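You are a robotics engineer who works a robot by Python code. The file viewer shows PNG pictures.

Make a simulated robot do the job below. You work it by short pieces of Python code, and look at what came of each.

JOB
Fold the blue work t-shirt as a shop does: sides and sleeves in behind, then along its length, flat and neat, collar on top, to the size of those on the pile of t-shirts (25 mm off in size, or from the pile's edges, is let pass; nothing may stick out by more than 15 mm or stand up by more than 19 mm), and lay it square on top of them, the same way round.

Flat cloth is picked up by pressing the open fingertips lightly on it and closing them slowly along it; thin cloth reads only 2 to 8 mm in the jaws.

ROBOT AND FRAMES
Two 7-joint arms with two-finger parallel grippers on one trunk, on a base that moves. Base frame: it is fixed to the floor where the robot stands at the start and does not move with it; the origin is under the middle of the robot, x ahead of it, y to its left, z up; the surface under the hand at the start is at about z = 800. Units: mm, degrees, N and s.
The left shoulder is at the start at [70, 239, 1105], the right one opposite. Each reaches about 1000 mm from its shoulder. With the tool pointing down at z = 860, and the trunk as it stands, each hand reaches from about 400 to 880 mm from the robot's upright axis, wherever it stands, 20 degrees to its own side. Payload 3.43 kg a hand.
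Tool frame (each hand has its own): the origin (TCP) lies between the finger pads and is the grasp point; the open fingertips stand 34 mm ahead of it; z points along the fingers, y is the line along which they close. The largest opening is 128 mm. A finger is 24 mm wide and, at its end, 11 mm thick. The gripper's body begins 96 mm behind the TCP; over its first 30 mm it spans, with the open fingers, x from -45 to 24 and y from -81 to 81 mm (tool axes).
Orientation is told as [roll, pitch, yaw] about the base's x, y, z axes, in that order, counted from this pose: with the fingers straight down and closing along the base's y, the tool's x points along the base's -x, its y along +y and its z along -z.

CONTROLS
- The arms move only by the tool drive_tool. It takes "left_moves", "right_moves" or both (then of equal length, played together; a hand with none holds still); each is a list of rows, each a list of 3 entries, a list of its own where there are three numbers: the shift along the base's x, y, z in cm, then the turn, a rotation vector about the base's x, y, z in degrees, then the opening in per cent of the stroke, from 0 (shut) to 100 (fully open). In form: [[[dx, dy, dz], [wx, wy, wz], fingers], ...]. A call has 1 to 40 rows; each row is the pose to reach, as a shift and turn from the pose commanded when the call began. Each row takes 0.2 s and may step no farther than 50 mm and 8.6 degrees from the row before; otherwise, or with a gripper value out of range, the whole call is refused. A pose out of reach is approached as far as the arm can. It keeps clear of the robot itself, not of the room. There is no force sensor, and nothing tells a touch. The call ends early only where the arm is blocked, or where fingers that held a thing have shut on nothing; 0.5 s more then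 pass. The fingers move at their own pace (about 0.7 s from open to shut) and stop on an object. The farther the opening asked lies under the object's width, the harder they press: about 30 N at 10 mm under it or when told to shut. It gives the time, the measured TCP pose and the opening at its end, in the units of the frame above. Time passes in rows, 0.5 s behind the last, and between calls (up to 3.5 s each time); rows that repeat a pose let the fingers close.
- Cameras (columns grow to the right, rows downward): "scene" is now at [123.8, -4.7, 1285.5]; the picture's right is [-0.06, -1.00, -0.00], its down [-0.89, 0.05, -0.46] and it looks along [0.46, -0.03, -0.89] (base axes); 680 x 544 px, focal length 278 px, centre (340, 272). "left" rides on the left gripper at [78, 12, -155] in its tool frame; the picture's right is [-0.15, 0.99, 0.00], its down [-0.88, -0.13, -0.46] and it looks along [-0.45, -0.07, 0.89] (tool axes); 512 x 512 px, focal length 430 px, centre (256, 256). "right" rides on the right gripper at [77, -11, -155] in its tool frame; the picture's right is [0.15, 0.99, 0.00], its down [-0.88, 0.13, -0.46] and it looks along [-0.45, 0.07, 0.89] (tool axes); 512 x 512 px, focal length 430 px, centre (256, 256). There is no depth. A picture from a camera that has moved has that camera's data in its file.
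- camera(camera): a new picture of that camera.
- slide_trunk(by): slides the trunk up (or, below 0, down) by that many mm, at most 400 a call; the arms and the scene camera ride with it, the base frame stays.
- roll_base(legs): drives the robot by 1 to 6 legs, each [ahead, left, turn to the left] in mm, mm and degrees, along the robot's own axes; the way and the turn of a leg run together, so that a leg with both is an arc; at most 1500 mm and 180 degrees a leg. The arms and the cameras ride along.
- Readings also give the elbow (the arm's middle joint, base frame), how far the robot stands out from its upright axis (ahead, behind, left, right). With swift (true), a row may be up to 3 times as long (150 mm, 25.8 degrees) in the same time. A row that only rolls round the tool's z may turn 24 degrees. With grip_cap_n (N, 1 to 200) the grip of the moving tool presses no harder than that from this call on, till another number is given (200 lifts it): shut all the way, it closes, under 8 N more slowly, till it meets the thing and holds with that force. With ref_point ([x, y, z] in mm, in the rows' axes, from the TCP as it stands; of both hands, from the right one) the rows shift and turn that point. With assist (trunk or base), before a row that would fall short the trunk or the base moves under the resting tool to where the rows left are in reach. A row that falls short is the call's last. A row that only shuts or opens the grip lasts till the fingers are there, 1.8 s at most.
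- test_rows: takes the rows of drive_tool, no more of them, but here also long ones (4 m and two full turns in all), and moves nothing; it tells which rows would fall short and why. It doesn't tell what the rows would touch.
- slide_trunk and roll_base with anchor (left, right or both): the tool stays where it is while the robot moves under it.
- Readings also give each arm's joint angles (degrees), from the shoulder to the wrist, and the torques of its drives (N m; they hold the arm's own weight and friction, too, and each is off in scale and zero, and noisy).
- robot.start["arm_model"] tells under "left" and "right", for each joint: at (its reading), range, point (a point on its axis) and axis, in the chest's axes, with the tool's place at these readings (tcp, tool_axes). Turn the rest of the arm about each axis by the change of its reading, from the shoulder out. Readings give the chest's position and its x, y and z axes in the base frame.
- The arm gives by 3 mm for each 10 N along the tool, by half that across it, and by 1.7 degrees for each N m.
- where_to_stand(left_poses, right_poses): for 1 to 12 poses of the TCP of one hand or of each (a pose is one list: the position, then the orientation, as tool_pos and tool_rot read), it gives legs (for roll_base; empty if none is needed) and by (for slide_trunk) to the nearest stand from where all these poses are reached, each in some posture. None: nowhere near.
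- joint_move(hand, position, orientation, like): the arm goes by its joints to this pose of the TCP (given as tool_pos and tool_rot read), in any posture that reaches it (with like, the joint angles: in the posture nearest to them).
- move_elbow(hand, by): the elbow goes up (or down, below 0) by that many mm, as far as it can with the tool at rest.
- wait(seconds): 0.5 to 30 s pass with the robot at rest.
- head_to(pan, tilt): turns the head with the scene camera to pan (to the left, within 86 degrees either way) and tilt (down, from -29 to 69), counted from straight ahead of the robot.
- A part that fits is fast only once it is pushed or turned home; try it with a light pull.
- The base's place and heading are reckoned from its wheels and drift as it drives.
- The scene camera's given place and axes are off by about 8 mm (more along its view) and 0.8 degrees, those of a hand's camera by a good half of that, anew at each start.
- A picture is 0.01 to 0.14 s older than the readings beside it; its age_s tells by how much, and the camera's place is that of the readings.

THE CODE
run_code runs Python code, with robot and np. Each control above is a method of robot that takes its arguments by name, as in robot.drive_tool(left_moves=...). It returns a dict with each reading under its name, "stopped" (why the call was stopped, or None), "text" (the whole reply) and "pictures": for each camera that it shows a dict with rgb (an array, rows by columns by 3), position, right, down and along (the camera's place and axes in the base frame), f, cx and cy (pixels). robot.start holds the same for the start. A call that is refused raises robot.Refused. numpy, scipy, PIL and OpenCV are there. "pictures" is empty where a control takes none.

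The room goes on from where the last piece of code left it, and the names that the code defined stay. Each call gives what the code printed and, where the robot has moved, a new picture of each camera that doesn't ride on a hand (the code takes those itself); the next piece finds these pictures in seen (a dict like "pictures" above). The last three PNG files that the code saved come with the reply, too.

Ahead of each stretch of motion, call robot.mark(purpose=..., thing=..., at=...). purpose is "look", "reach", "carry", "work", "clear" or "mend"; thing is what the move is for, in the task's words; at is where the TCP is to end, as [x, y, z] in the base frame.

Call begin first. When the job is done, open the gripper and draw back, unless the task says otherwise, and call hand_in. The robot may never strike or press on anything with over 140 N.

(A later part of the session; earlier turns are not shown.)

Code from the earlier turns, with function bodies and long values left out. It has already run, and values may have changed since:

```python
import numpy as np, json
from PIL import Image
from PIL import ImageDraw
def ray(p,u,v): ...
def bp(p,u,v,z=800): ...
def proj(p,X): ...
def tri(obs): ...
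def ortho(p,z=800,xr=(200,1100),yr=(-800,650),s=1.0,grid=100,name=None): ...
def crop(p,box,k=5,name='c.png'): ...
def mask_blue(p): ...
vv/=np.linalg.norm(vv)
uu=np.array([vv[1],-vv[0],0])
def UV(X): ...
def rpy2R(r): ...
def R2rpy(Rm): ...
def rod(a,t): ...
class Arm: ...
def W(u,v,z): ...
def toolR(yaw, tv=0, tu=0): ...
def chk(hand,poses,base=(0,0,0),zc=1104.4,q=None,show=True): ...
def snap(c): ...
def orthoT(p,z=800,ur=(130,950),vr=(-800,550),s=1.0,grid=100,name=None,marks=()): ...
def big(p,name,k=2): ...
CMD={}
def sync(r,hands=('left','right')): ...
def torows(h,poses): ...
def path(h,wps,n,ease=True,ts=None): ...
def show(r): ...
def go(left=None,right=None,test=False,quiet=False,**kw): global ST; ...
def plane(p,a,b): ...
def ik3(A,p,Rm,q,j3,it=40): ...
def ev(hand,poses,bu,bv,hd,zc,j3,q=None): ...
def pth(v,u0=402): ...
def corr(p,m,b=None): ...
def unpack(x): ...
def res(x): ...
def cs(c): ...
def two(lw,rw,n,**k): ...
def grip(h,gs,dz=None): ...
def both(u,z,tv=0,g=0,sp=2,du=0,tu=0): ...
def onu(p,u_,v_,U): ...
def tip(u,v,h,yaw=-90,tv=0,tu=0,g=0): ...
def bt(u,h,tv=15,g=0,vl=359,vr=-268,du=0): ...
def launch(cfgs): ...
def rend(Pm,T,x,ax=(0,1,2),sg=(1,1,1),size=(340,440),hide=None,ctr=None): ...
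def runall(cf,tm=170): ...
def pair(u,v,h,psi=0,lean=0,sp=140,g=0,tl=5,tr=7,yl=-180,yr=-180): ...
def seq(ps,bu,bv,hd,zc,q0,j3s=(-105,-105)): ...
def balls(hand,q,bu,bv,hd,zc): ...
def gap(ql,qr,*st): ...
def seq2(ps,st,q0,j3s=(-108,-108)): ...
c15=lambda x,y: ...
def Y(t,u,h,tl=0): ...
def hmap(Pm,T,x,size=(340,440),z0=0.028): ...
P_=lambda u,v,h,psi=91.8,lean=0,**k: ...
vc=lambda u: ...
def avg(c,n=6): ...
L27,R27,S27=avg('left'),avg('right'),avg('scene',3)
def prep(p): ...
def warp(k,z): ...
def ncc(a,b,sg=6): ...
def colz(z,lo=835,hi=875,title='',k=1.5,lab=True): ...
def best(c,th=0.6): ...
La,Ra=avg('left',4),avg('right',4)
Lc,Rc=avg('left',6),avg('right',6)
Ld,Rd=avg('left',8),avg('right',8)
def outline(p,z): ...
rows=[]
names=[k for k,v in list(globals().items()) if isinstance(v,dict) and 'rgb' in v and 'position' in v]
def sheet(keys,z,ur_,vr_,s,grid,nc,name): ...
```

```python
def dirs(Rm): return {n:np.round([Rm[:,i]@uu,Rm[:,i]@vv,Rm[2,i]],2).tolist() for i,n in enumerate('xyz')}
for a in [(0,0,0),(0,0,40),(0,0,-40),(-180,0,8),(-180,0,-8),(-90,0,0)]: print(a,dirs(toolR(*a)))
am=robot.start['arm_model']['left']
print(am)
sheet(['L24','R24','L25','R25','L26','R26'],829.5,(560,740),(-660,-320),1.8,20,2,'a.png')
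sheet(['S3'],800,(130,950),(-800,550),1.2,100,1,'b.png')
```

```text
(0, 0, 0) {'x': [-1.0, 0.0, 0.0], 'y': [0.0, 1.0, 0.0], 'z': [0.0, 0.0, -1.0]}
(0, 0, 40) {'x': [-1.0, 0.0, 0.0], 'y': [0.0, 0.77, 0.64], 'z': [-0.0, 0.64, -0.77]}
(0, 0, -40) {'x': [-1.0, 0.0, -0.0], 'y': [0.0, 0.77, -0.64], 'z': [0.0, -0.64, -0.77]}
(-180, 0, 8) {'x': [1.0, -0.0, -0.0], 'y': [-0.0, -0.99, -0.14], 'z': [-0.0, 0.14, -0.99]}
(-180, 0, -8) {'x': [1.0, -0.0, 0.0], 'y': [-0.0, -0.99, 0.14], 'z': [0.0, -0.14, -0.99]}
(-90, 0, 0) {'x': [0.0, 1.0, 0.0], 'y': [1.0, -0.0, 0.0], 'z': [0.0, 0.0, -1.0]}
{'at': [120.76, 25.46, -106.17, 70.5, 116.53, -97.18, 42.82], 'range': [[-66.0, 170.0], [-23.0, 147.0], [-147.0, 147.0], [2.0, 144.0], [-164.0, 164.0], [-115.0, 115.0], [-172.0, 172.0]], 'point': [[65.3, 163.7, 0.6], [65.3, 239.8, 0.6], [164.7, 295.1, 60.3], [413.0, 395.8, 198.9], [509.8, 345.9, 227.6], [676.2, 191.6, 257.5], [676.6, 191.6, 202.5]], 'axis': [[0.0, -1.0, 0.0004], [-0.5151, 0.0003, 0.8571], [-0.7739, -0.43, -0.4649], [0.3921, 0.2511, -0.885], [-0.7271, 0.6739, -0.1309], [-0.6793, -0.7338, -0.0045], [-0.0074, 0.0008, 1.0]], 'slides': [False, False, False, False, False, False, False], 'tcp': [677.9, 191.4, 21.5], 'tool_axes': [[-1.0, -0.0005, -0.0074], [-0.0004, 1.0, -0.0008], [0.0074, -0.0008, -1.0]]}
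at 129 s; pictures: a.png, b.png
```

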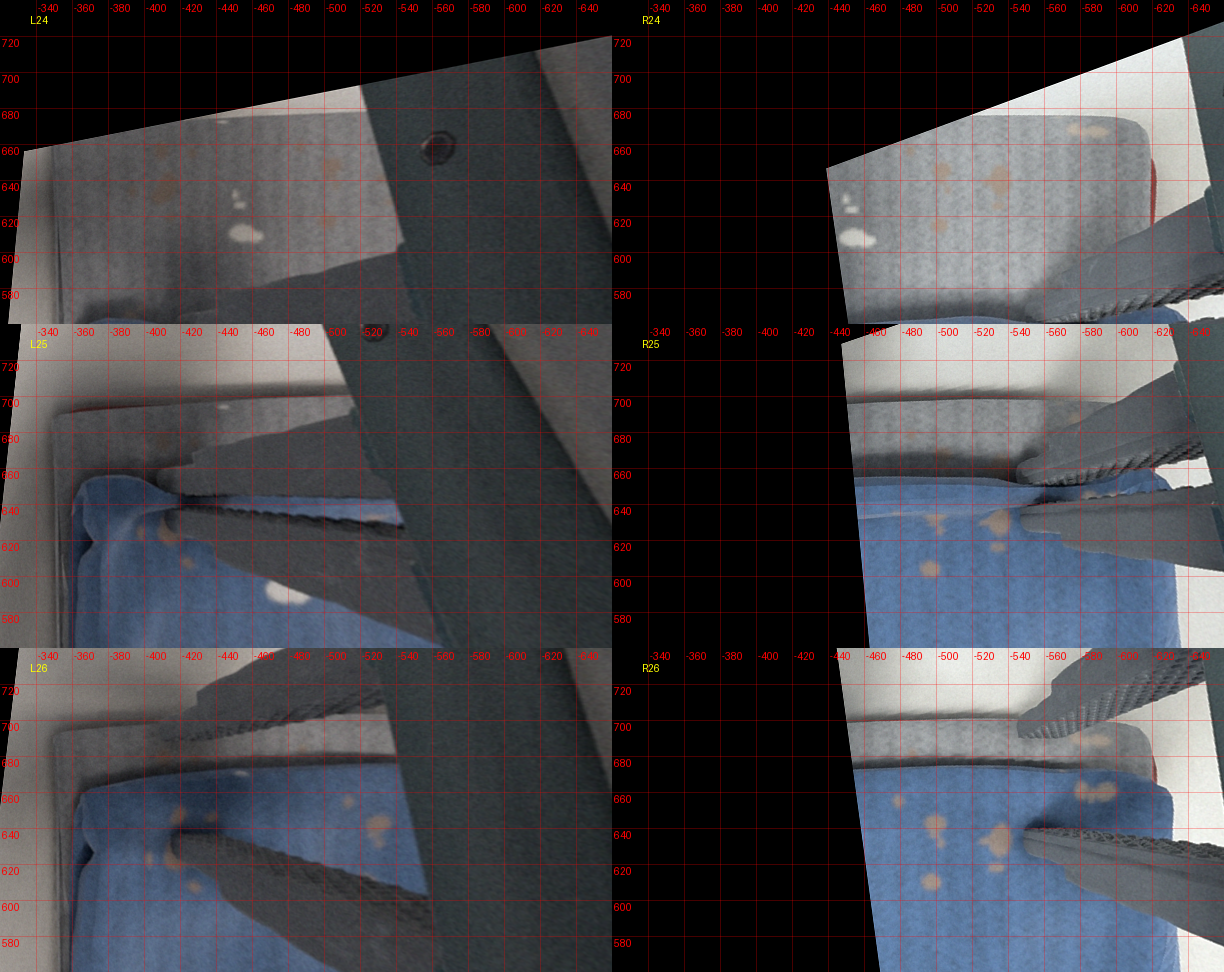

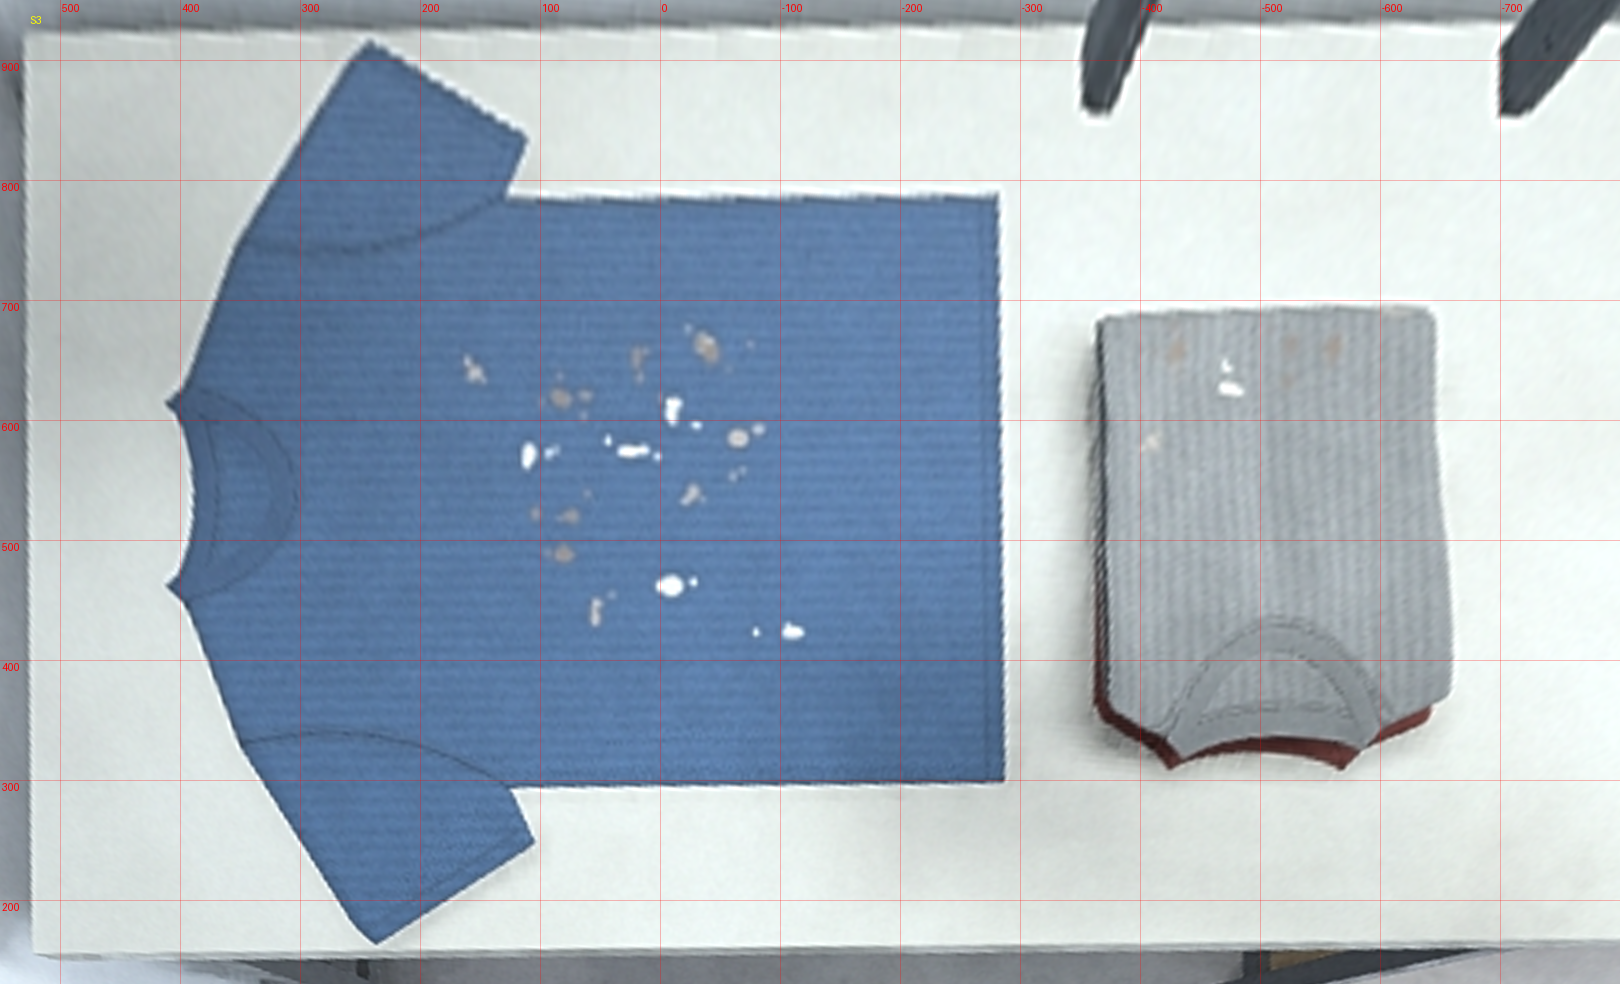

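```python
from scipy.spatial import cKDTree
def boxpts(x,y,z,st=8):
    a=[np.linspace(l,h,max(2,int((h-l)/st)+1)) for l,h in (x,y,z)]
    return np.stack(np.meshgrid(*a,indexing='ij'),-1).reshape(-1,3)
def cloud(pose,hand):
    p,Rm,g=pose; cy=12 if hand=='left' else -11
    Pn=np.vstack([boxpts((-12,12),(g/2,g/2+12),(-10,34),4),boxpts((-12,12),(-g/2-12,-g/2),(-10,34),4),
      boxpts((-14,14),(g/2,g/2+20),(-96,-10)),boxpts((-14,14),(-g/2-20,-g/2),(-96,-10)),
      boxpts((-45,24),(-81,81),(-126,-96)),boxpts((-62,45),(-60,60),(-200,-126)),boxpts((-55,55),(-55,55),(-290,-200)),boxpts((30,103),(cy-25,cy+25),(-185,-135))])
    return p+Pn@Rm.T
def clear(a,b): return cKDTree(cloud(a,'left')).query(cloud(b,'right'))[0].min()
DZ=160; YW=1.3; vc=-485
hovL=tip(664,vc,57+30+DZ,yaw=YW,tv=35,g=128); hovR=tip(720,vc,8+35+DZ,yaw=-180+YW,tv=-2,g=90)
pl,pr=two([tip(560,-410,225,yaw=-45,tv=15,g=128),hovL],[tip(660,-600,195,yaw=-135,tv=0,g=108),hovR],16,ts=[0,.5,1])
print([round(clear(a,b)) for a,b in zip(pl,pr)])
print('end',clear(tip(664,vc,57,yaw=YW,tv=35,g=128),tip(692,vc,8,yaw=-180+YW,tv=-2,g=90)))
try: r=go(pl,pr,test=True)
except Exception as e: print(e)
# after the slide: same relative poses, tested here DZ higher
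eL=[tip(664,vc,56+DZ,yaw=YW,tv=35,g=128)]*3; eR=[tip(720,vc,8+DZ,yaw=-180+YW,tv=-2,g=90),tip(705,vc,8+DZ,yaw=-180+YW,tv=-2,g=90),tip(692,vc,8+DZ,yaw=-180+YW,tv=-2,g=90)]
r=go(pl+eL,pr+eR,test=True)
```

```text
[40, 41, 46, 58, 74, 90, 93, 95, 84, 72, 58, 46, 38, 35, 36, 34]
end 6.0693418110724
every row is in reach
every row is in reach
at 129 s; pictures: scene
```

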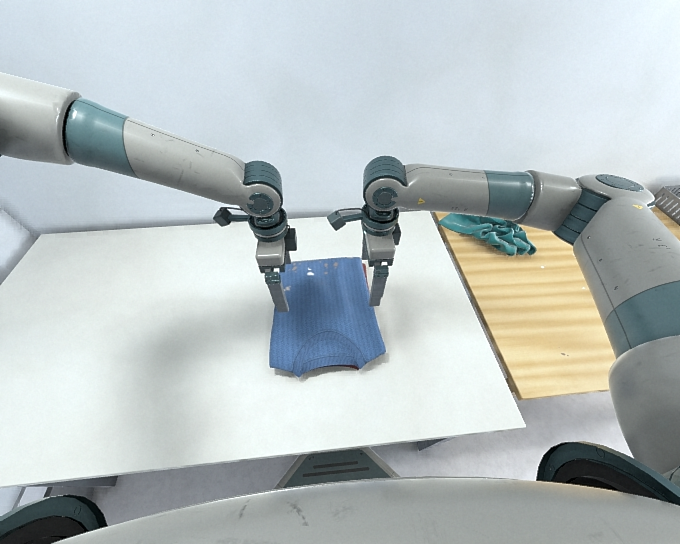

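```python
GB=78
hovR=tip(720,vc,8+35+DZ,yaw=-180+YW,tv=-2,g=GB)
pl,pr=two([tip(560,-410,225,yaw=-45,tv=15,g=128),hovL],[tip(660,-600,195,yaw=-135,tv=0,g=104),hovR],16,ts=[0,.5,1])
robot.mark(purpose="mend",thing="blue work t-shirt (square it on the pile of t-shirts, which slid 22 mm)",at=[float(x) for x in hovR[0]-np.array([0,0,DZ])])
r=go(pl,pr)
if not r['stopped']:
    r=robot.slide_trunk(by=-DZ); ST=r; print(r['text'])
    for h in('left','right'): CMD[h][0]=CMD[h][0]-np.array([0,0,DZ])
    show(r)
    Le,Re,Se=avg('left',6),avg('right',6),avg('scene',6)
    Image.fromarray(np.hstack([Le['rgb'],Re['rgb']])).resize((1792,896),Image.LANCZOS).save('a.png'); big(Se,'b.png')
```

```text
t 132.9 stopped None stands out [870.0, 300.0, 380.0, 300.0] chest z 1327.9
left uvz [ 643.7 -485.4 1075.7] meas-cmd [-0.8 -0.4  0.8] rot [-0.5, -35.0, -9.4] grip 128.1 elbow [ 442. -186. 1416.] 
   q [103.9, 12.7, -117.1, 103.3, 59.8, -66.2, 102.7] tq [29.29, 0.35, 4.75, -2.12, -0.35, -0.43, 0.18]
right uvz [ 720.  -484.1 1037.3] meas-cmd [-1.2  0.9  0.3] rot [0.0, -2.1, 170.7] grip 78.7 elbow [ 456. -694. 1275.] 
   q [82.1, -0.6, -79.1, 43.4, -102.2, 93.0, 42.5] tq [46.59, -0.65, 7.34, 2.34, 0.0, -0.01, -0.18]
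t: 135.6
left_tool_pos: [543.4, -595.0, 915.7]
left_tool_rot: [-0.5, -35.0, -9.5]
left_grip_width: 128.1
left_joint angles: [104.2, 12.6, -117.6, 103.3, 60.0, -65.8, 102.7]
left_joint torques: [29.74, 1.04, 4.44, -2.41, -0.23, -0.52, -0.01]
left_elbow: [399.0, -265.0, 1257.0]
right_tool_pos: [618.4, -608.4, 877.5]
right_tool_rot: [0.0, -2.1, 170.7]
right_grip_width: 78.7
right_joint angles: [82.2, -0.7, -79.4, 43.1, -101.8, 92.9, 42.3]
right_joint torques: [45.89, -0.79, 7.07, 1.5, 0.09, -0.1, -0.19]
right_elbow: [322.0, -766.0, 1116.0]
trunk travel left (down, up): [-648.0, 292.0]
robot x, y, heading: [-128.9, -485.0, -9.9]
stands out: [870.0, 300.0, 380.0, 300.0]
chest position: [-125.1, -481.9, 1167.4]
chest axes: [[0.985, -0.1724, -0.005], [0.1724, 0.985, -0.0003], [0.005, -0.0006, 1.0]]
head pan, tilt: [-5.0, 51.9]
t 135.6 stopped None stands out [870.0, 300.0, 380.0, 300.0] chest z 1167.4
left uvz [ 643.5 -485.   915.7] meas-cmd [-1.   0.   0.8] rot [-0.5, -35.0, -9.5] grip 128.1 elbow [ 441. -187. 1257.] 
   q [104.2, 12.6, -117.6, 103.3, 60.0, -65.8, 102.7] tq [29.74, 1.04, 4.44, -2.41, -0.23, -0.52, -0.01]
right uvz [ 719.7 -484.3  877.5] meas-cmd [-1.5  0.7  0.5] rot [0.0, -2.1, 170.7] grip 78.7 elbow [ 457. -694. 1116.] 
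   q [82.2, -0.7, -79.4, 43.1, -101.8, 92.9, 42.3] tq [45.89, -0.79, 7.07, 1.5, 0.09, -0.1, -0.19]
left noise 3.3832042
right noise 7.652674
scene noise 1.1280881
at 136 s; pictures: scene, a.png, b.png
```

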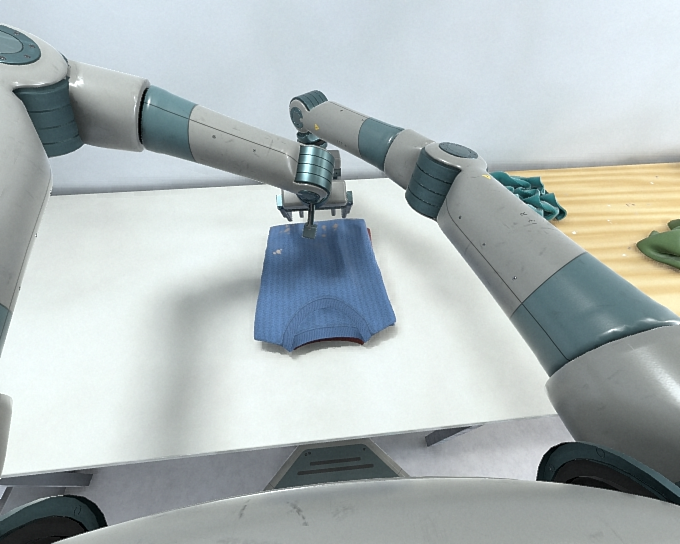

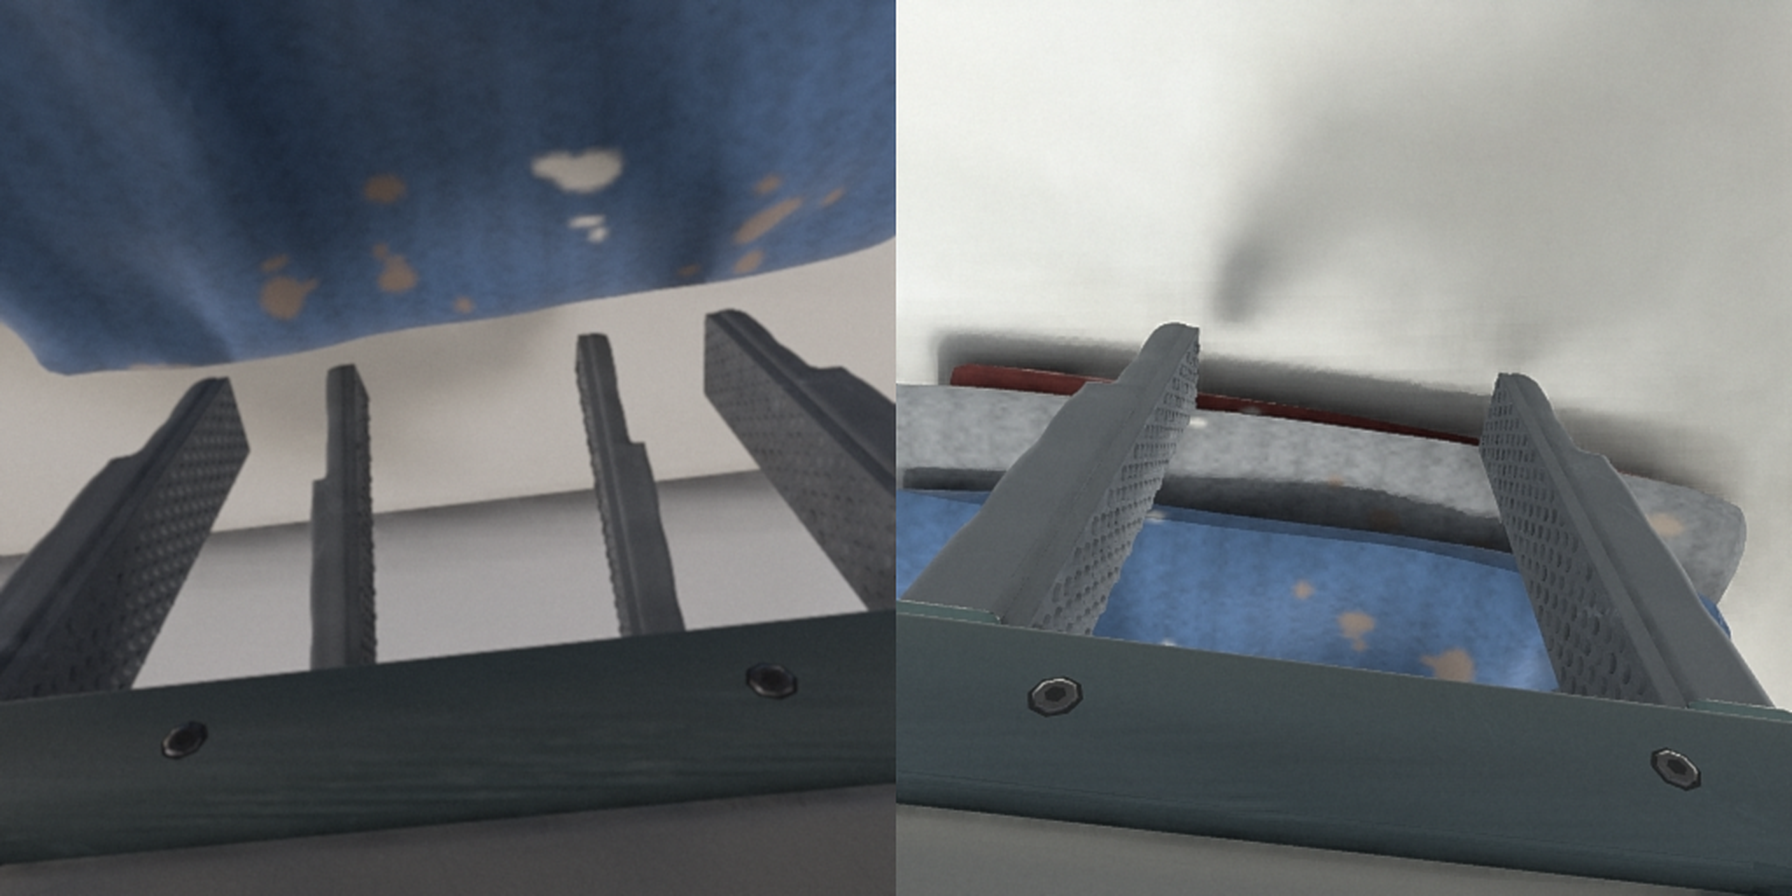

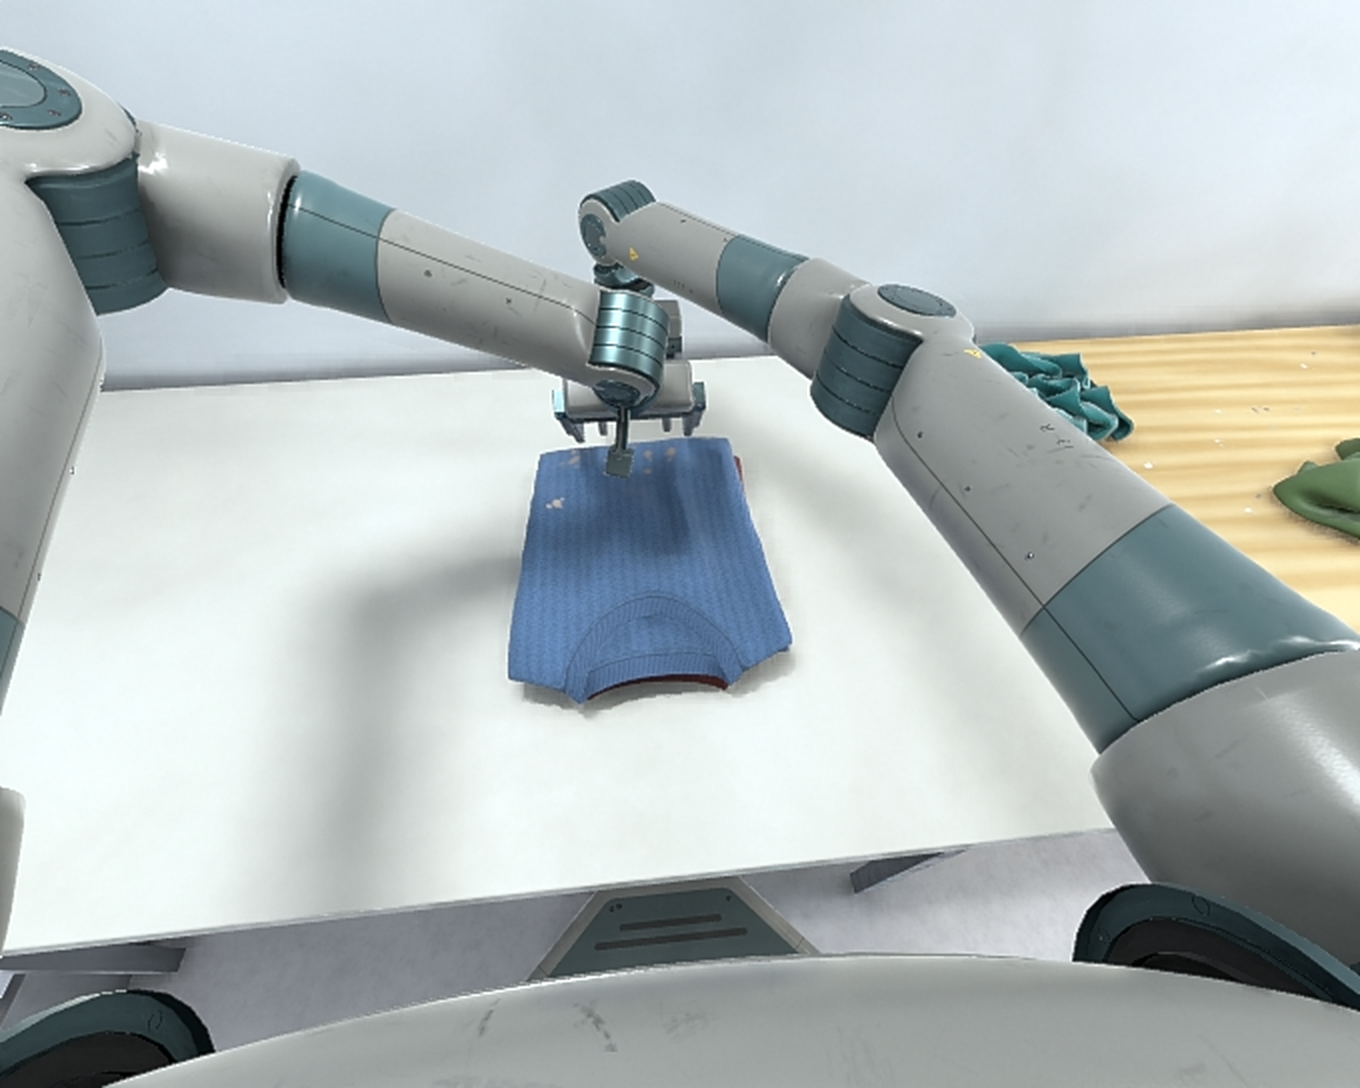

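```python
pl,pr=two([tip(664,vc,55,yaw=YW,tv=35,g=128)],[tip(719,vc,9,yaw=-180+YW,tv=-2,g=GB)],5)
r=go(pl,pr)
Lf,Rf,Sf=avg('left',6),avg('right',6),avg('scene',8)
Image.fromarray(np.hstack([Lf['rgb'],Rf['rgb']])).resize((1792,896),Image.LANCZOS).save('a.png')
Image.fromarray(np.vstack([np.array(orthoT(p,z=z,ur=(640,730),vr=(-640,-330),s=4,grid=10)) for p,z in((Re,826),(Rf,826),(Rf,848))])).save('b.png')
```

```text
t 136.9 stopped None stands out [870.0, 300.0, 370.0, 300.0] chest z 1167.4
left uvz [ 643.7 -485.9  884.4] meas-cmd [-0.8 -0.9  1.5] rot [-0.6, -35.0, -9.4] grip 128.1 elbow [ 447. -190. 1233.] 
   q [100.9, 12.1, -118.4, 102.3, 56.4, -65.5, 104.2] tq [27.95, -0.24, 4.72, -2.45, 0.01, -0.51, 0.12]
right uvz [ 719.1 -484.5  843.7] meas-cmd [-1.1  0.5  0.7] rot [0.0, -2.1, 170.7] grip 78.7 elbow [ 454. -690. 1098.] 
   q [79.9, -1.2, -80.4, 41.7, -102.8, 90.2, 41.5] tq [46.13, -1.58, 6.92, 1.55, -0.16, -0.18, -0.1]
left noise 3.9123993
right noise 7.6633296
scene noise 1.1729358
at 141 s; pictures: scene, a.png, b.png
```

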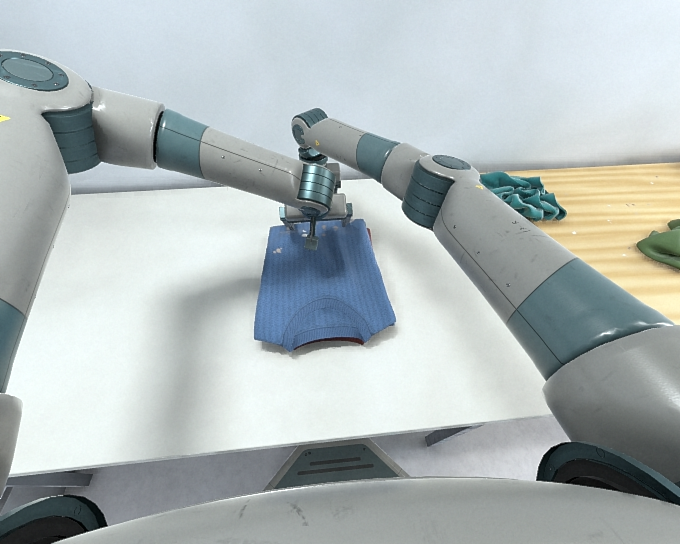

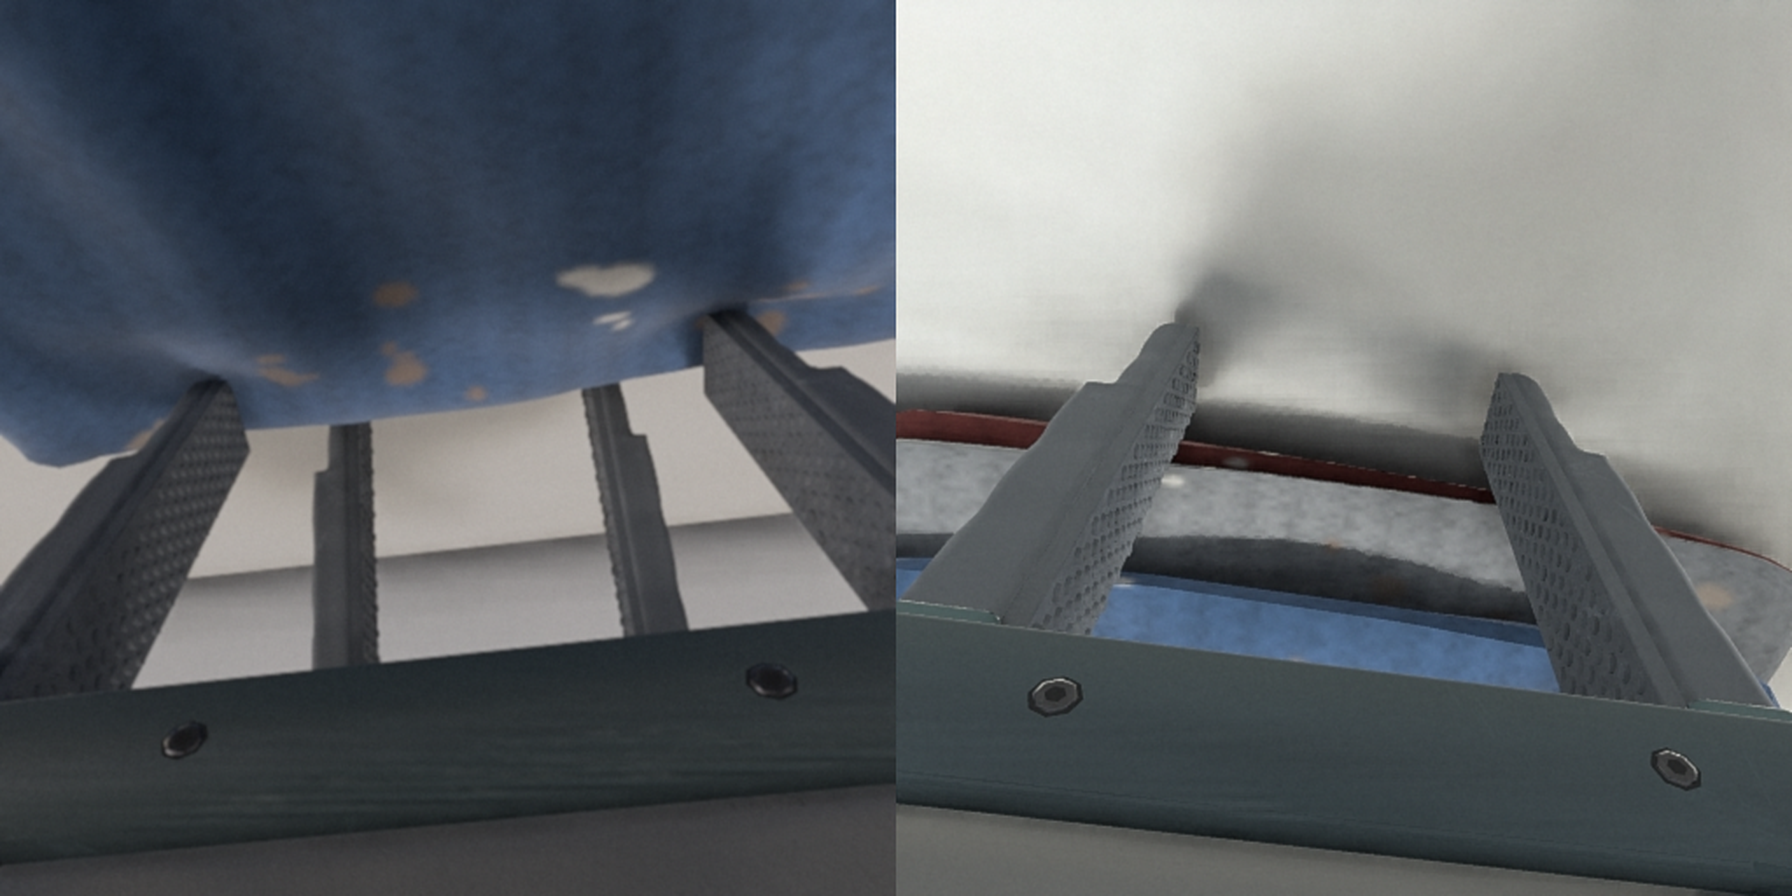

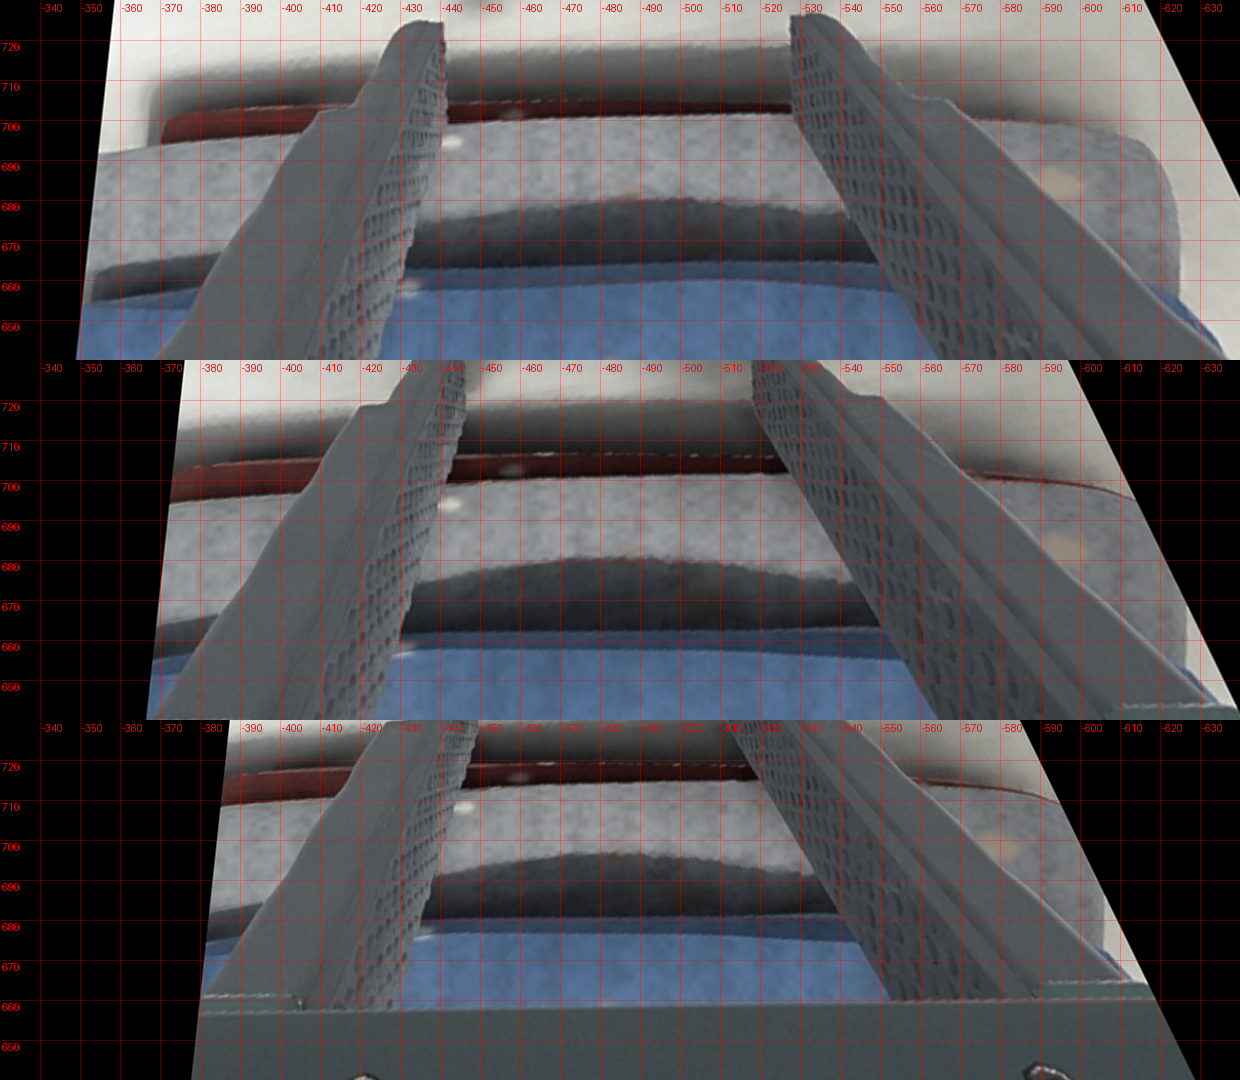

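```python
pl,pr=two([tip(664,vc,54.3,yaw=YW,tv=35,g=128)],[tip(705,vc,9,yaw=-180+YW,tv=-2,g=GB)],6)
r=go(pl,pr)
Lg,Rg,Sg=avg('left',6),avg('right',6),avg('scene',8)
Image.fromarray(np.vstack([np.hstack([Lf['rgb'],Rf['rgb']]),np.hstack([Lg['rgb'],Rg['rgb']])])).resize((1536,1536),Image.LANCZOS).save('a.png')
Image.fromarray(np.vstack([np.array(orthoT(p,z=z,ur=(640,730),vr=(-640,-330),s=4,grid=10)) for p,z in((Rf,826),(Rg,826),(Rf,848),(Rg,848))])).save('b.png')
Image.fromarray(np.hstack([np.array(orthoT(p,z=852,ur=(270,710),vr=(-680,-300),s=2,grid=50)) for p in (Sf,Sg)])).save('c.png')
```

```text
t 142.8 stopped None stands out [850.0, 300.0, 370.0, 300.0] chest z 1167.4
left uvz [ 643.5 -485.6  883.3] meas-cmd [-1.  -0.6  1.1] rot [-0.6, -34.9, -9.5] grip 128.1 elbow [ 446. -189. 1232.] 
   q [100.8, 12.2, -118.4, 102.3, 56.4, -65.3, 104.2] tq [28.81, 0.86, 4.37, -1.85, -0.29, -0.62, 0.06]
right uvz [ 705.7 -484.7  843.5] meas-cmd [-0.5  0.3  0.5] rot [0.0, -1.9, 170.8] grip 78.7 elbow [ 455. -708. 1094.] 
   q [79.3, 1.3, -80.6, 48.4, -102.9, 90.8, 45.5] tq [43.78, -2.28, 8.44, 3.33, 0.55, 0.46, -0.1]
left noise 3.2016137
right noise 6.592562
scene noise 1.1725489
at 143 s; pictures: scene, a.png, b.png, c.png
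```

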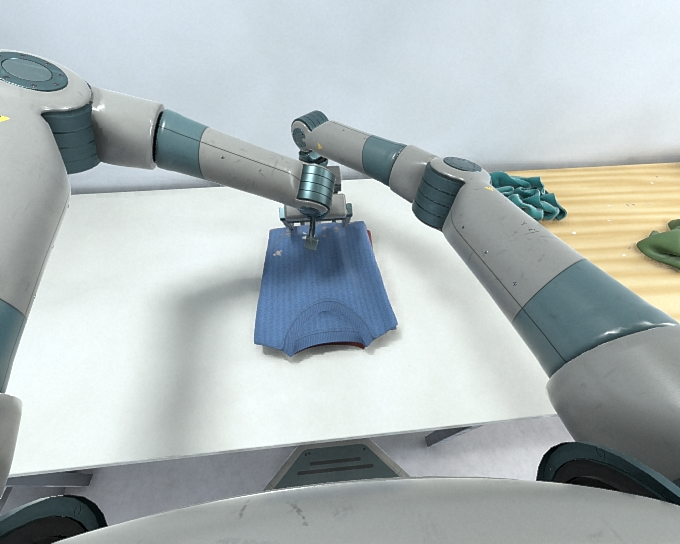

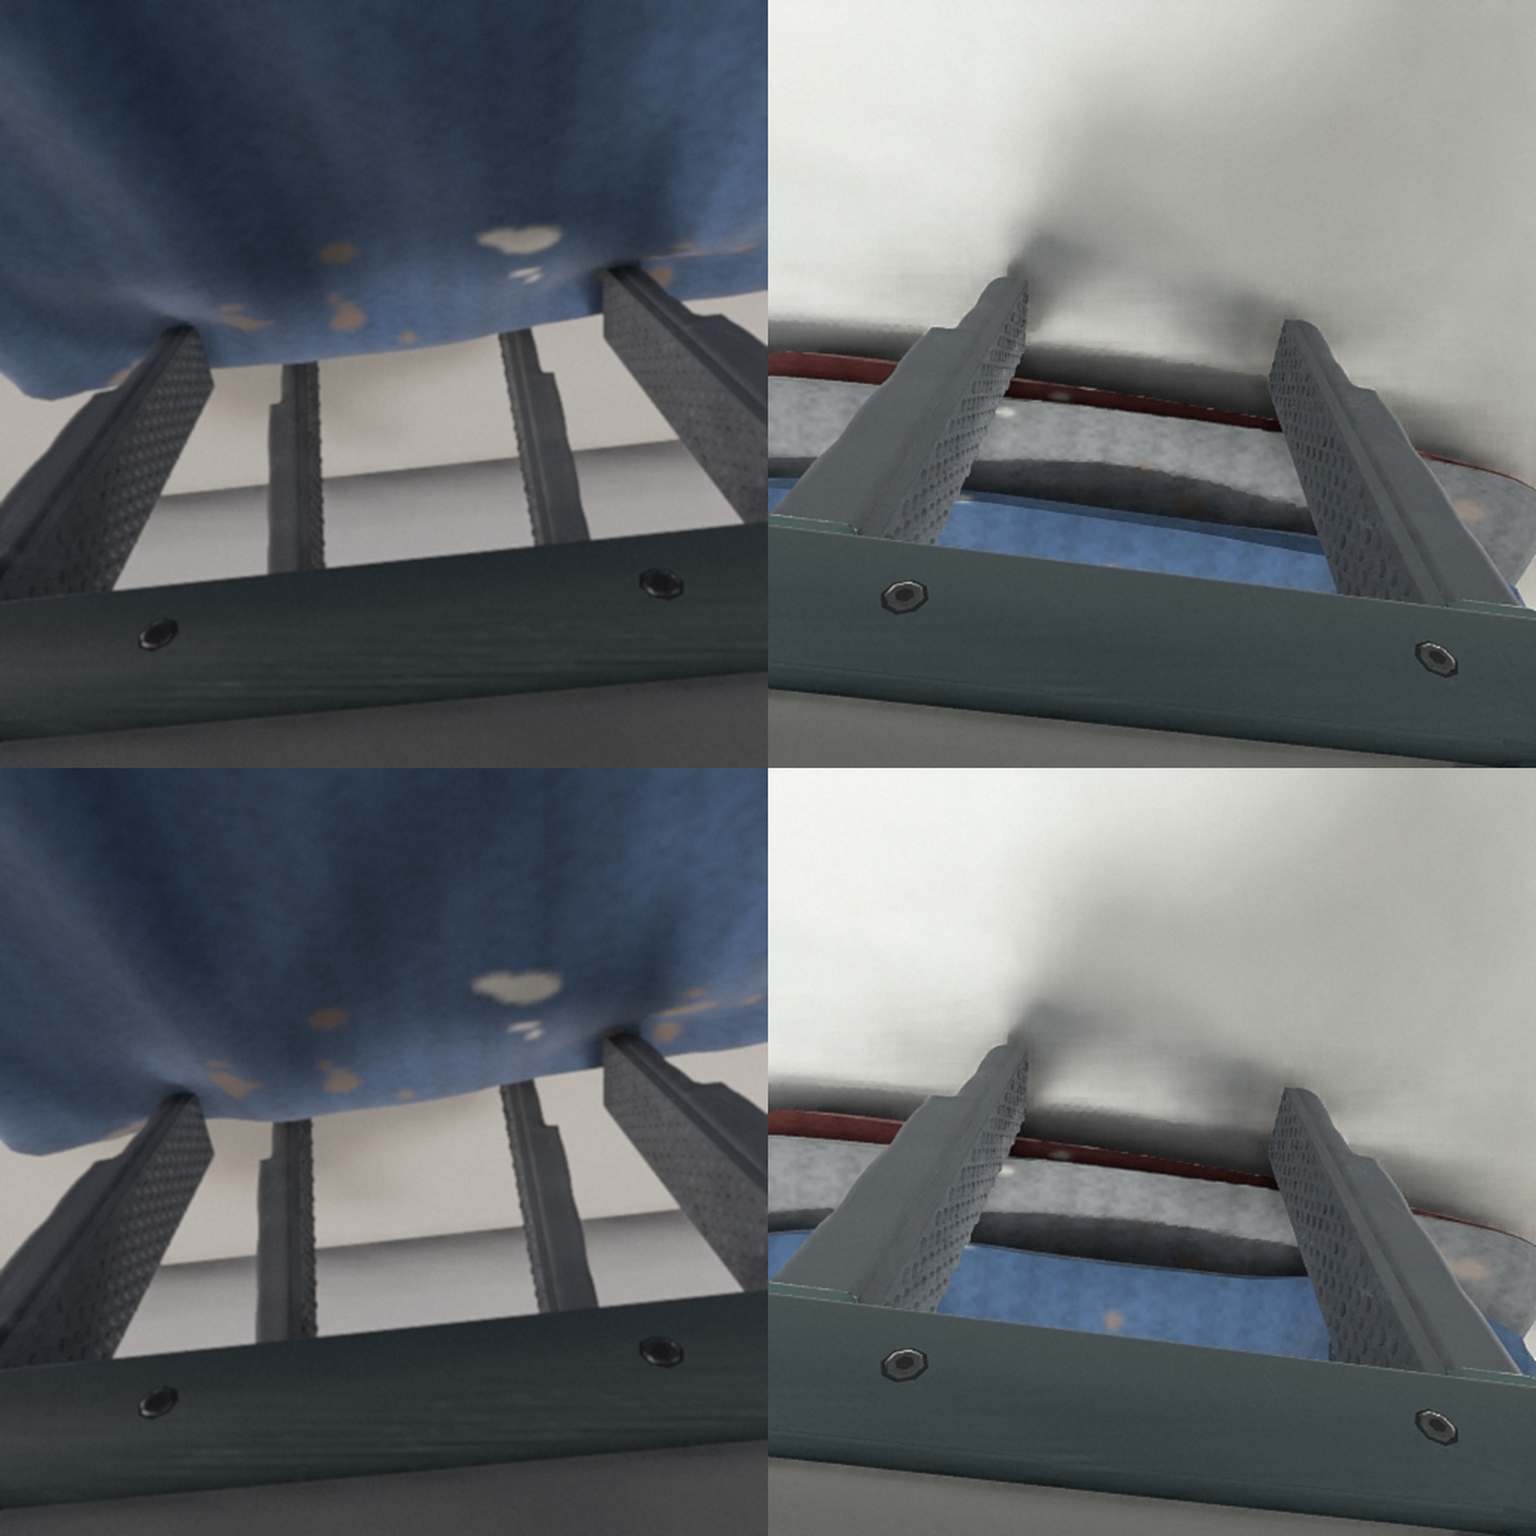

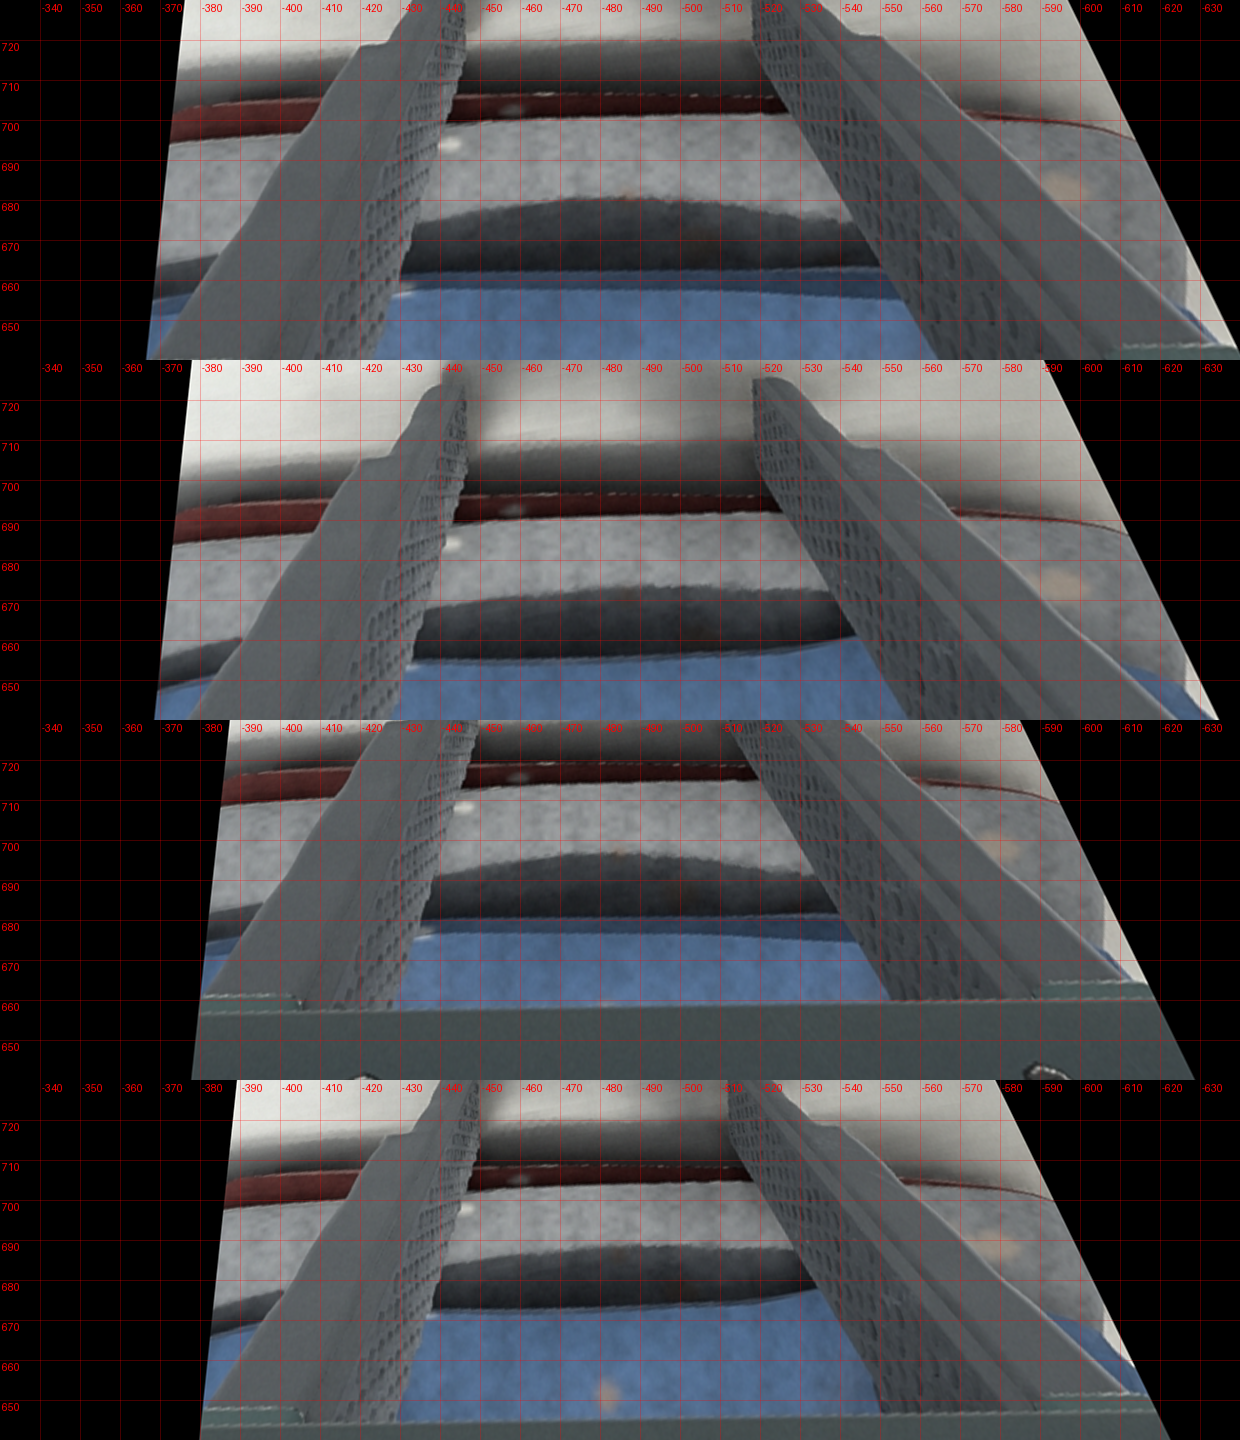

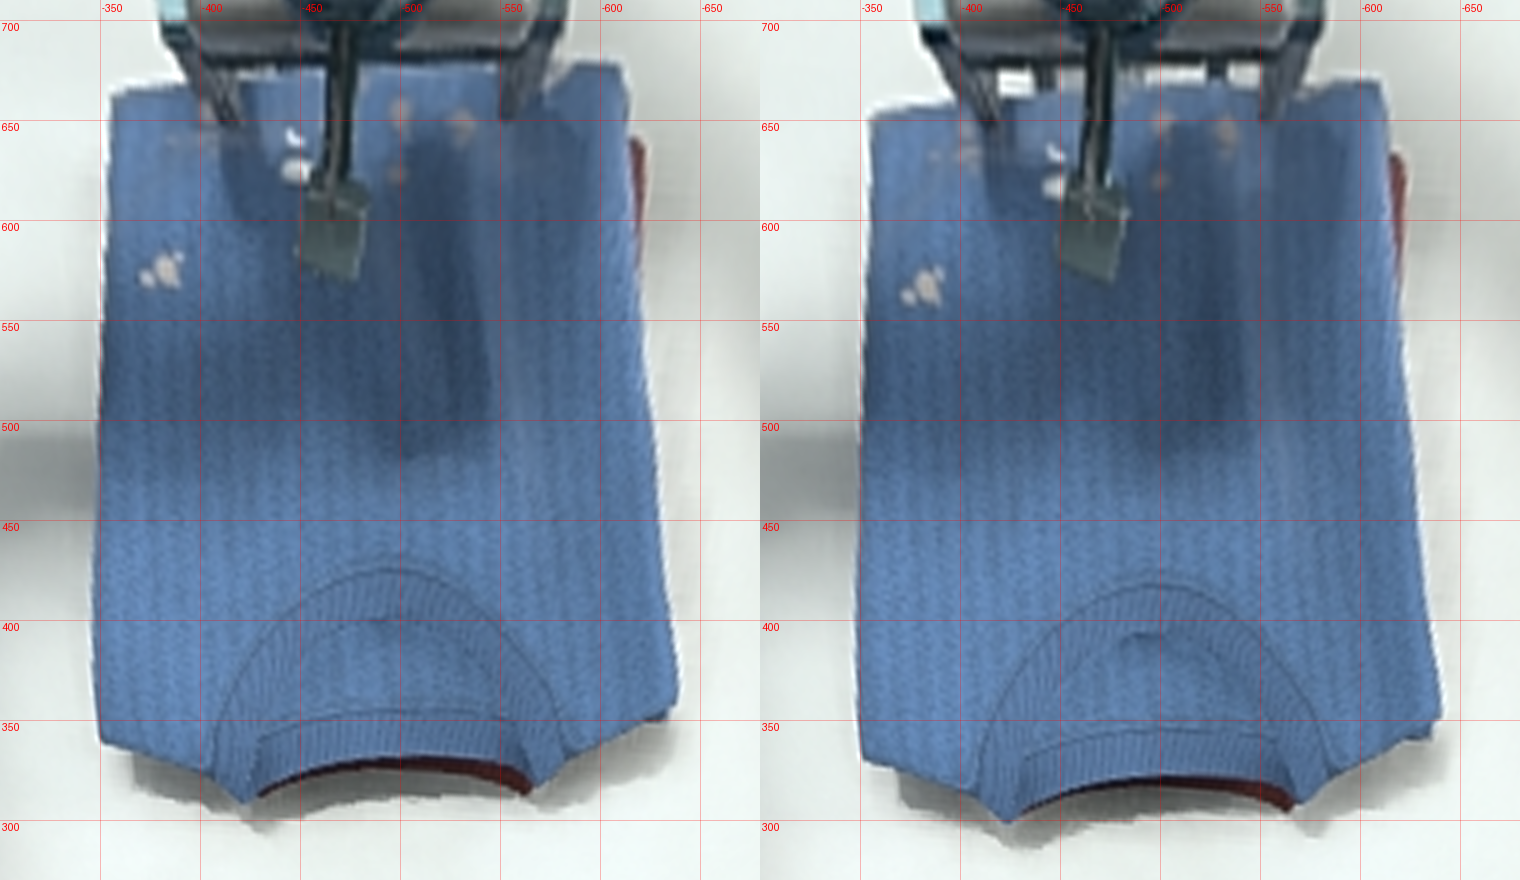

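```python
pl=path('left',[tip(661,vc,67,yaw=YW,tv=35,g=128),tip(654,vc,66,yaw=YW,tv=35,g=128),tip(653,vc,50.5,yaw=YW,tv=35,g=128)],8)
r=go(pl,None)
Lh,Rh,Sh=avg('left',6),avg('right',6),avg('scene',8)
Image.fromarray(np.hstack([Lh['rgb'],Rh['rgb']])).resize((1792,896),Image.LANCZOS).save('a.png')
```

```text
t 144.7 stopped None stands out [850.0, 300.0, 370.0, 300.0] chest z 1168.8
left uvz [ 632.8 -485.8  882.1] meas-cmd [-0.7 -0.8  3.7] rot [-0.8, -35.1, -8.8] grip 128.1 elbow [ 446. -189. 1233.] 
   q [100.7, 12.2, -118.5, 104.1, 55.4, -66.5, 106.5] tq [24.49, 0.56, 3.74, -1.33, 0.47, -0.34, 0.06]
right uvz [ 705.  -484.4  843.5] meas-cmd [-1.2  0.6  0.5] rot [0.0, -2.0, 170.8] grip 78.7 elbow [ 455. -708. 1094.] 
   q [79.2, 1.3, -80.6, 48.2, -102.9, 90.8, 45.4] tq [43.74, -2.27, 7.67, 2.46, 0.4, 0.1, -0.13]
left noise 5.221044
right noise 8.116468
scene noise 1.1719667
at 145 s; pictures: scene, a.png
```

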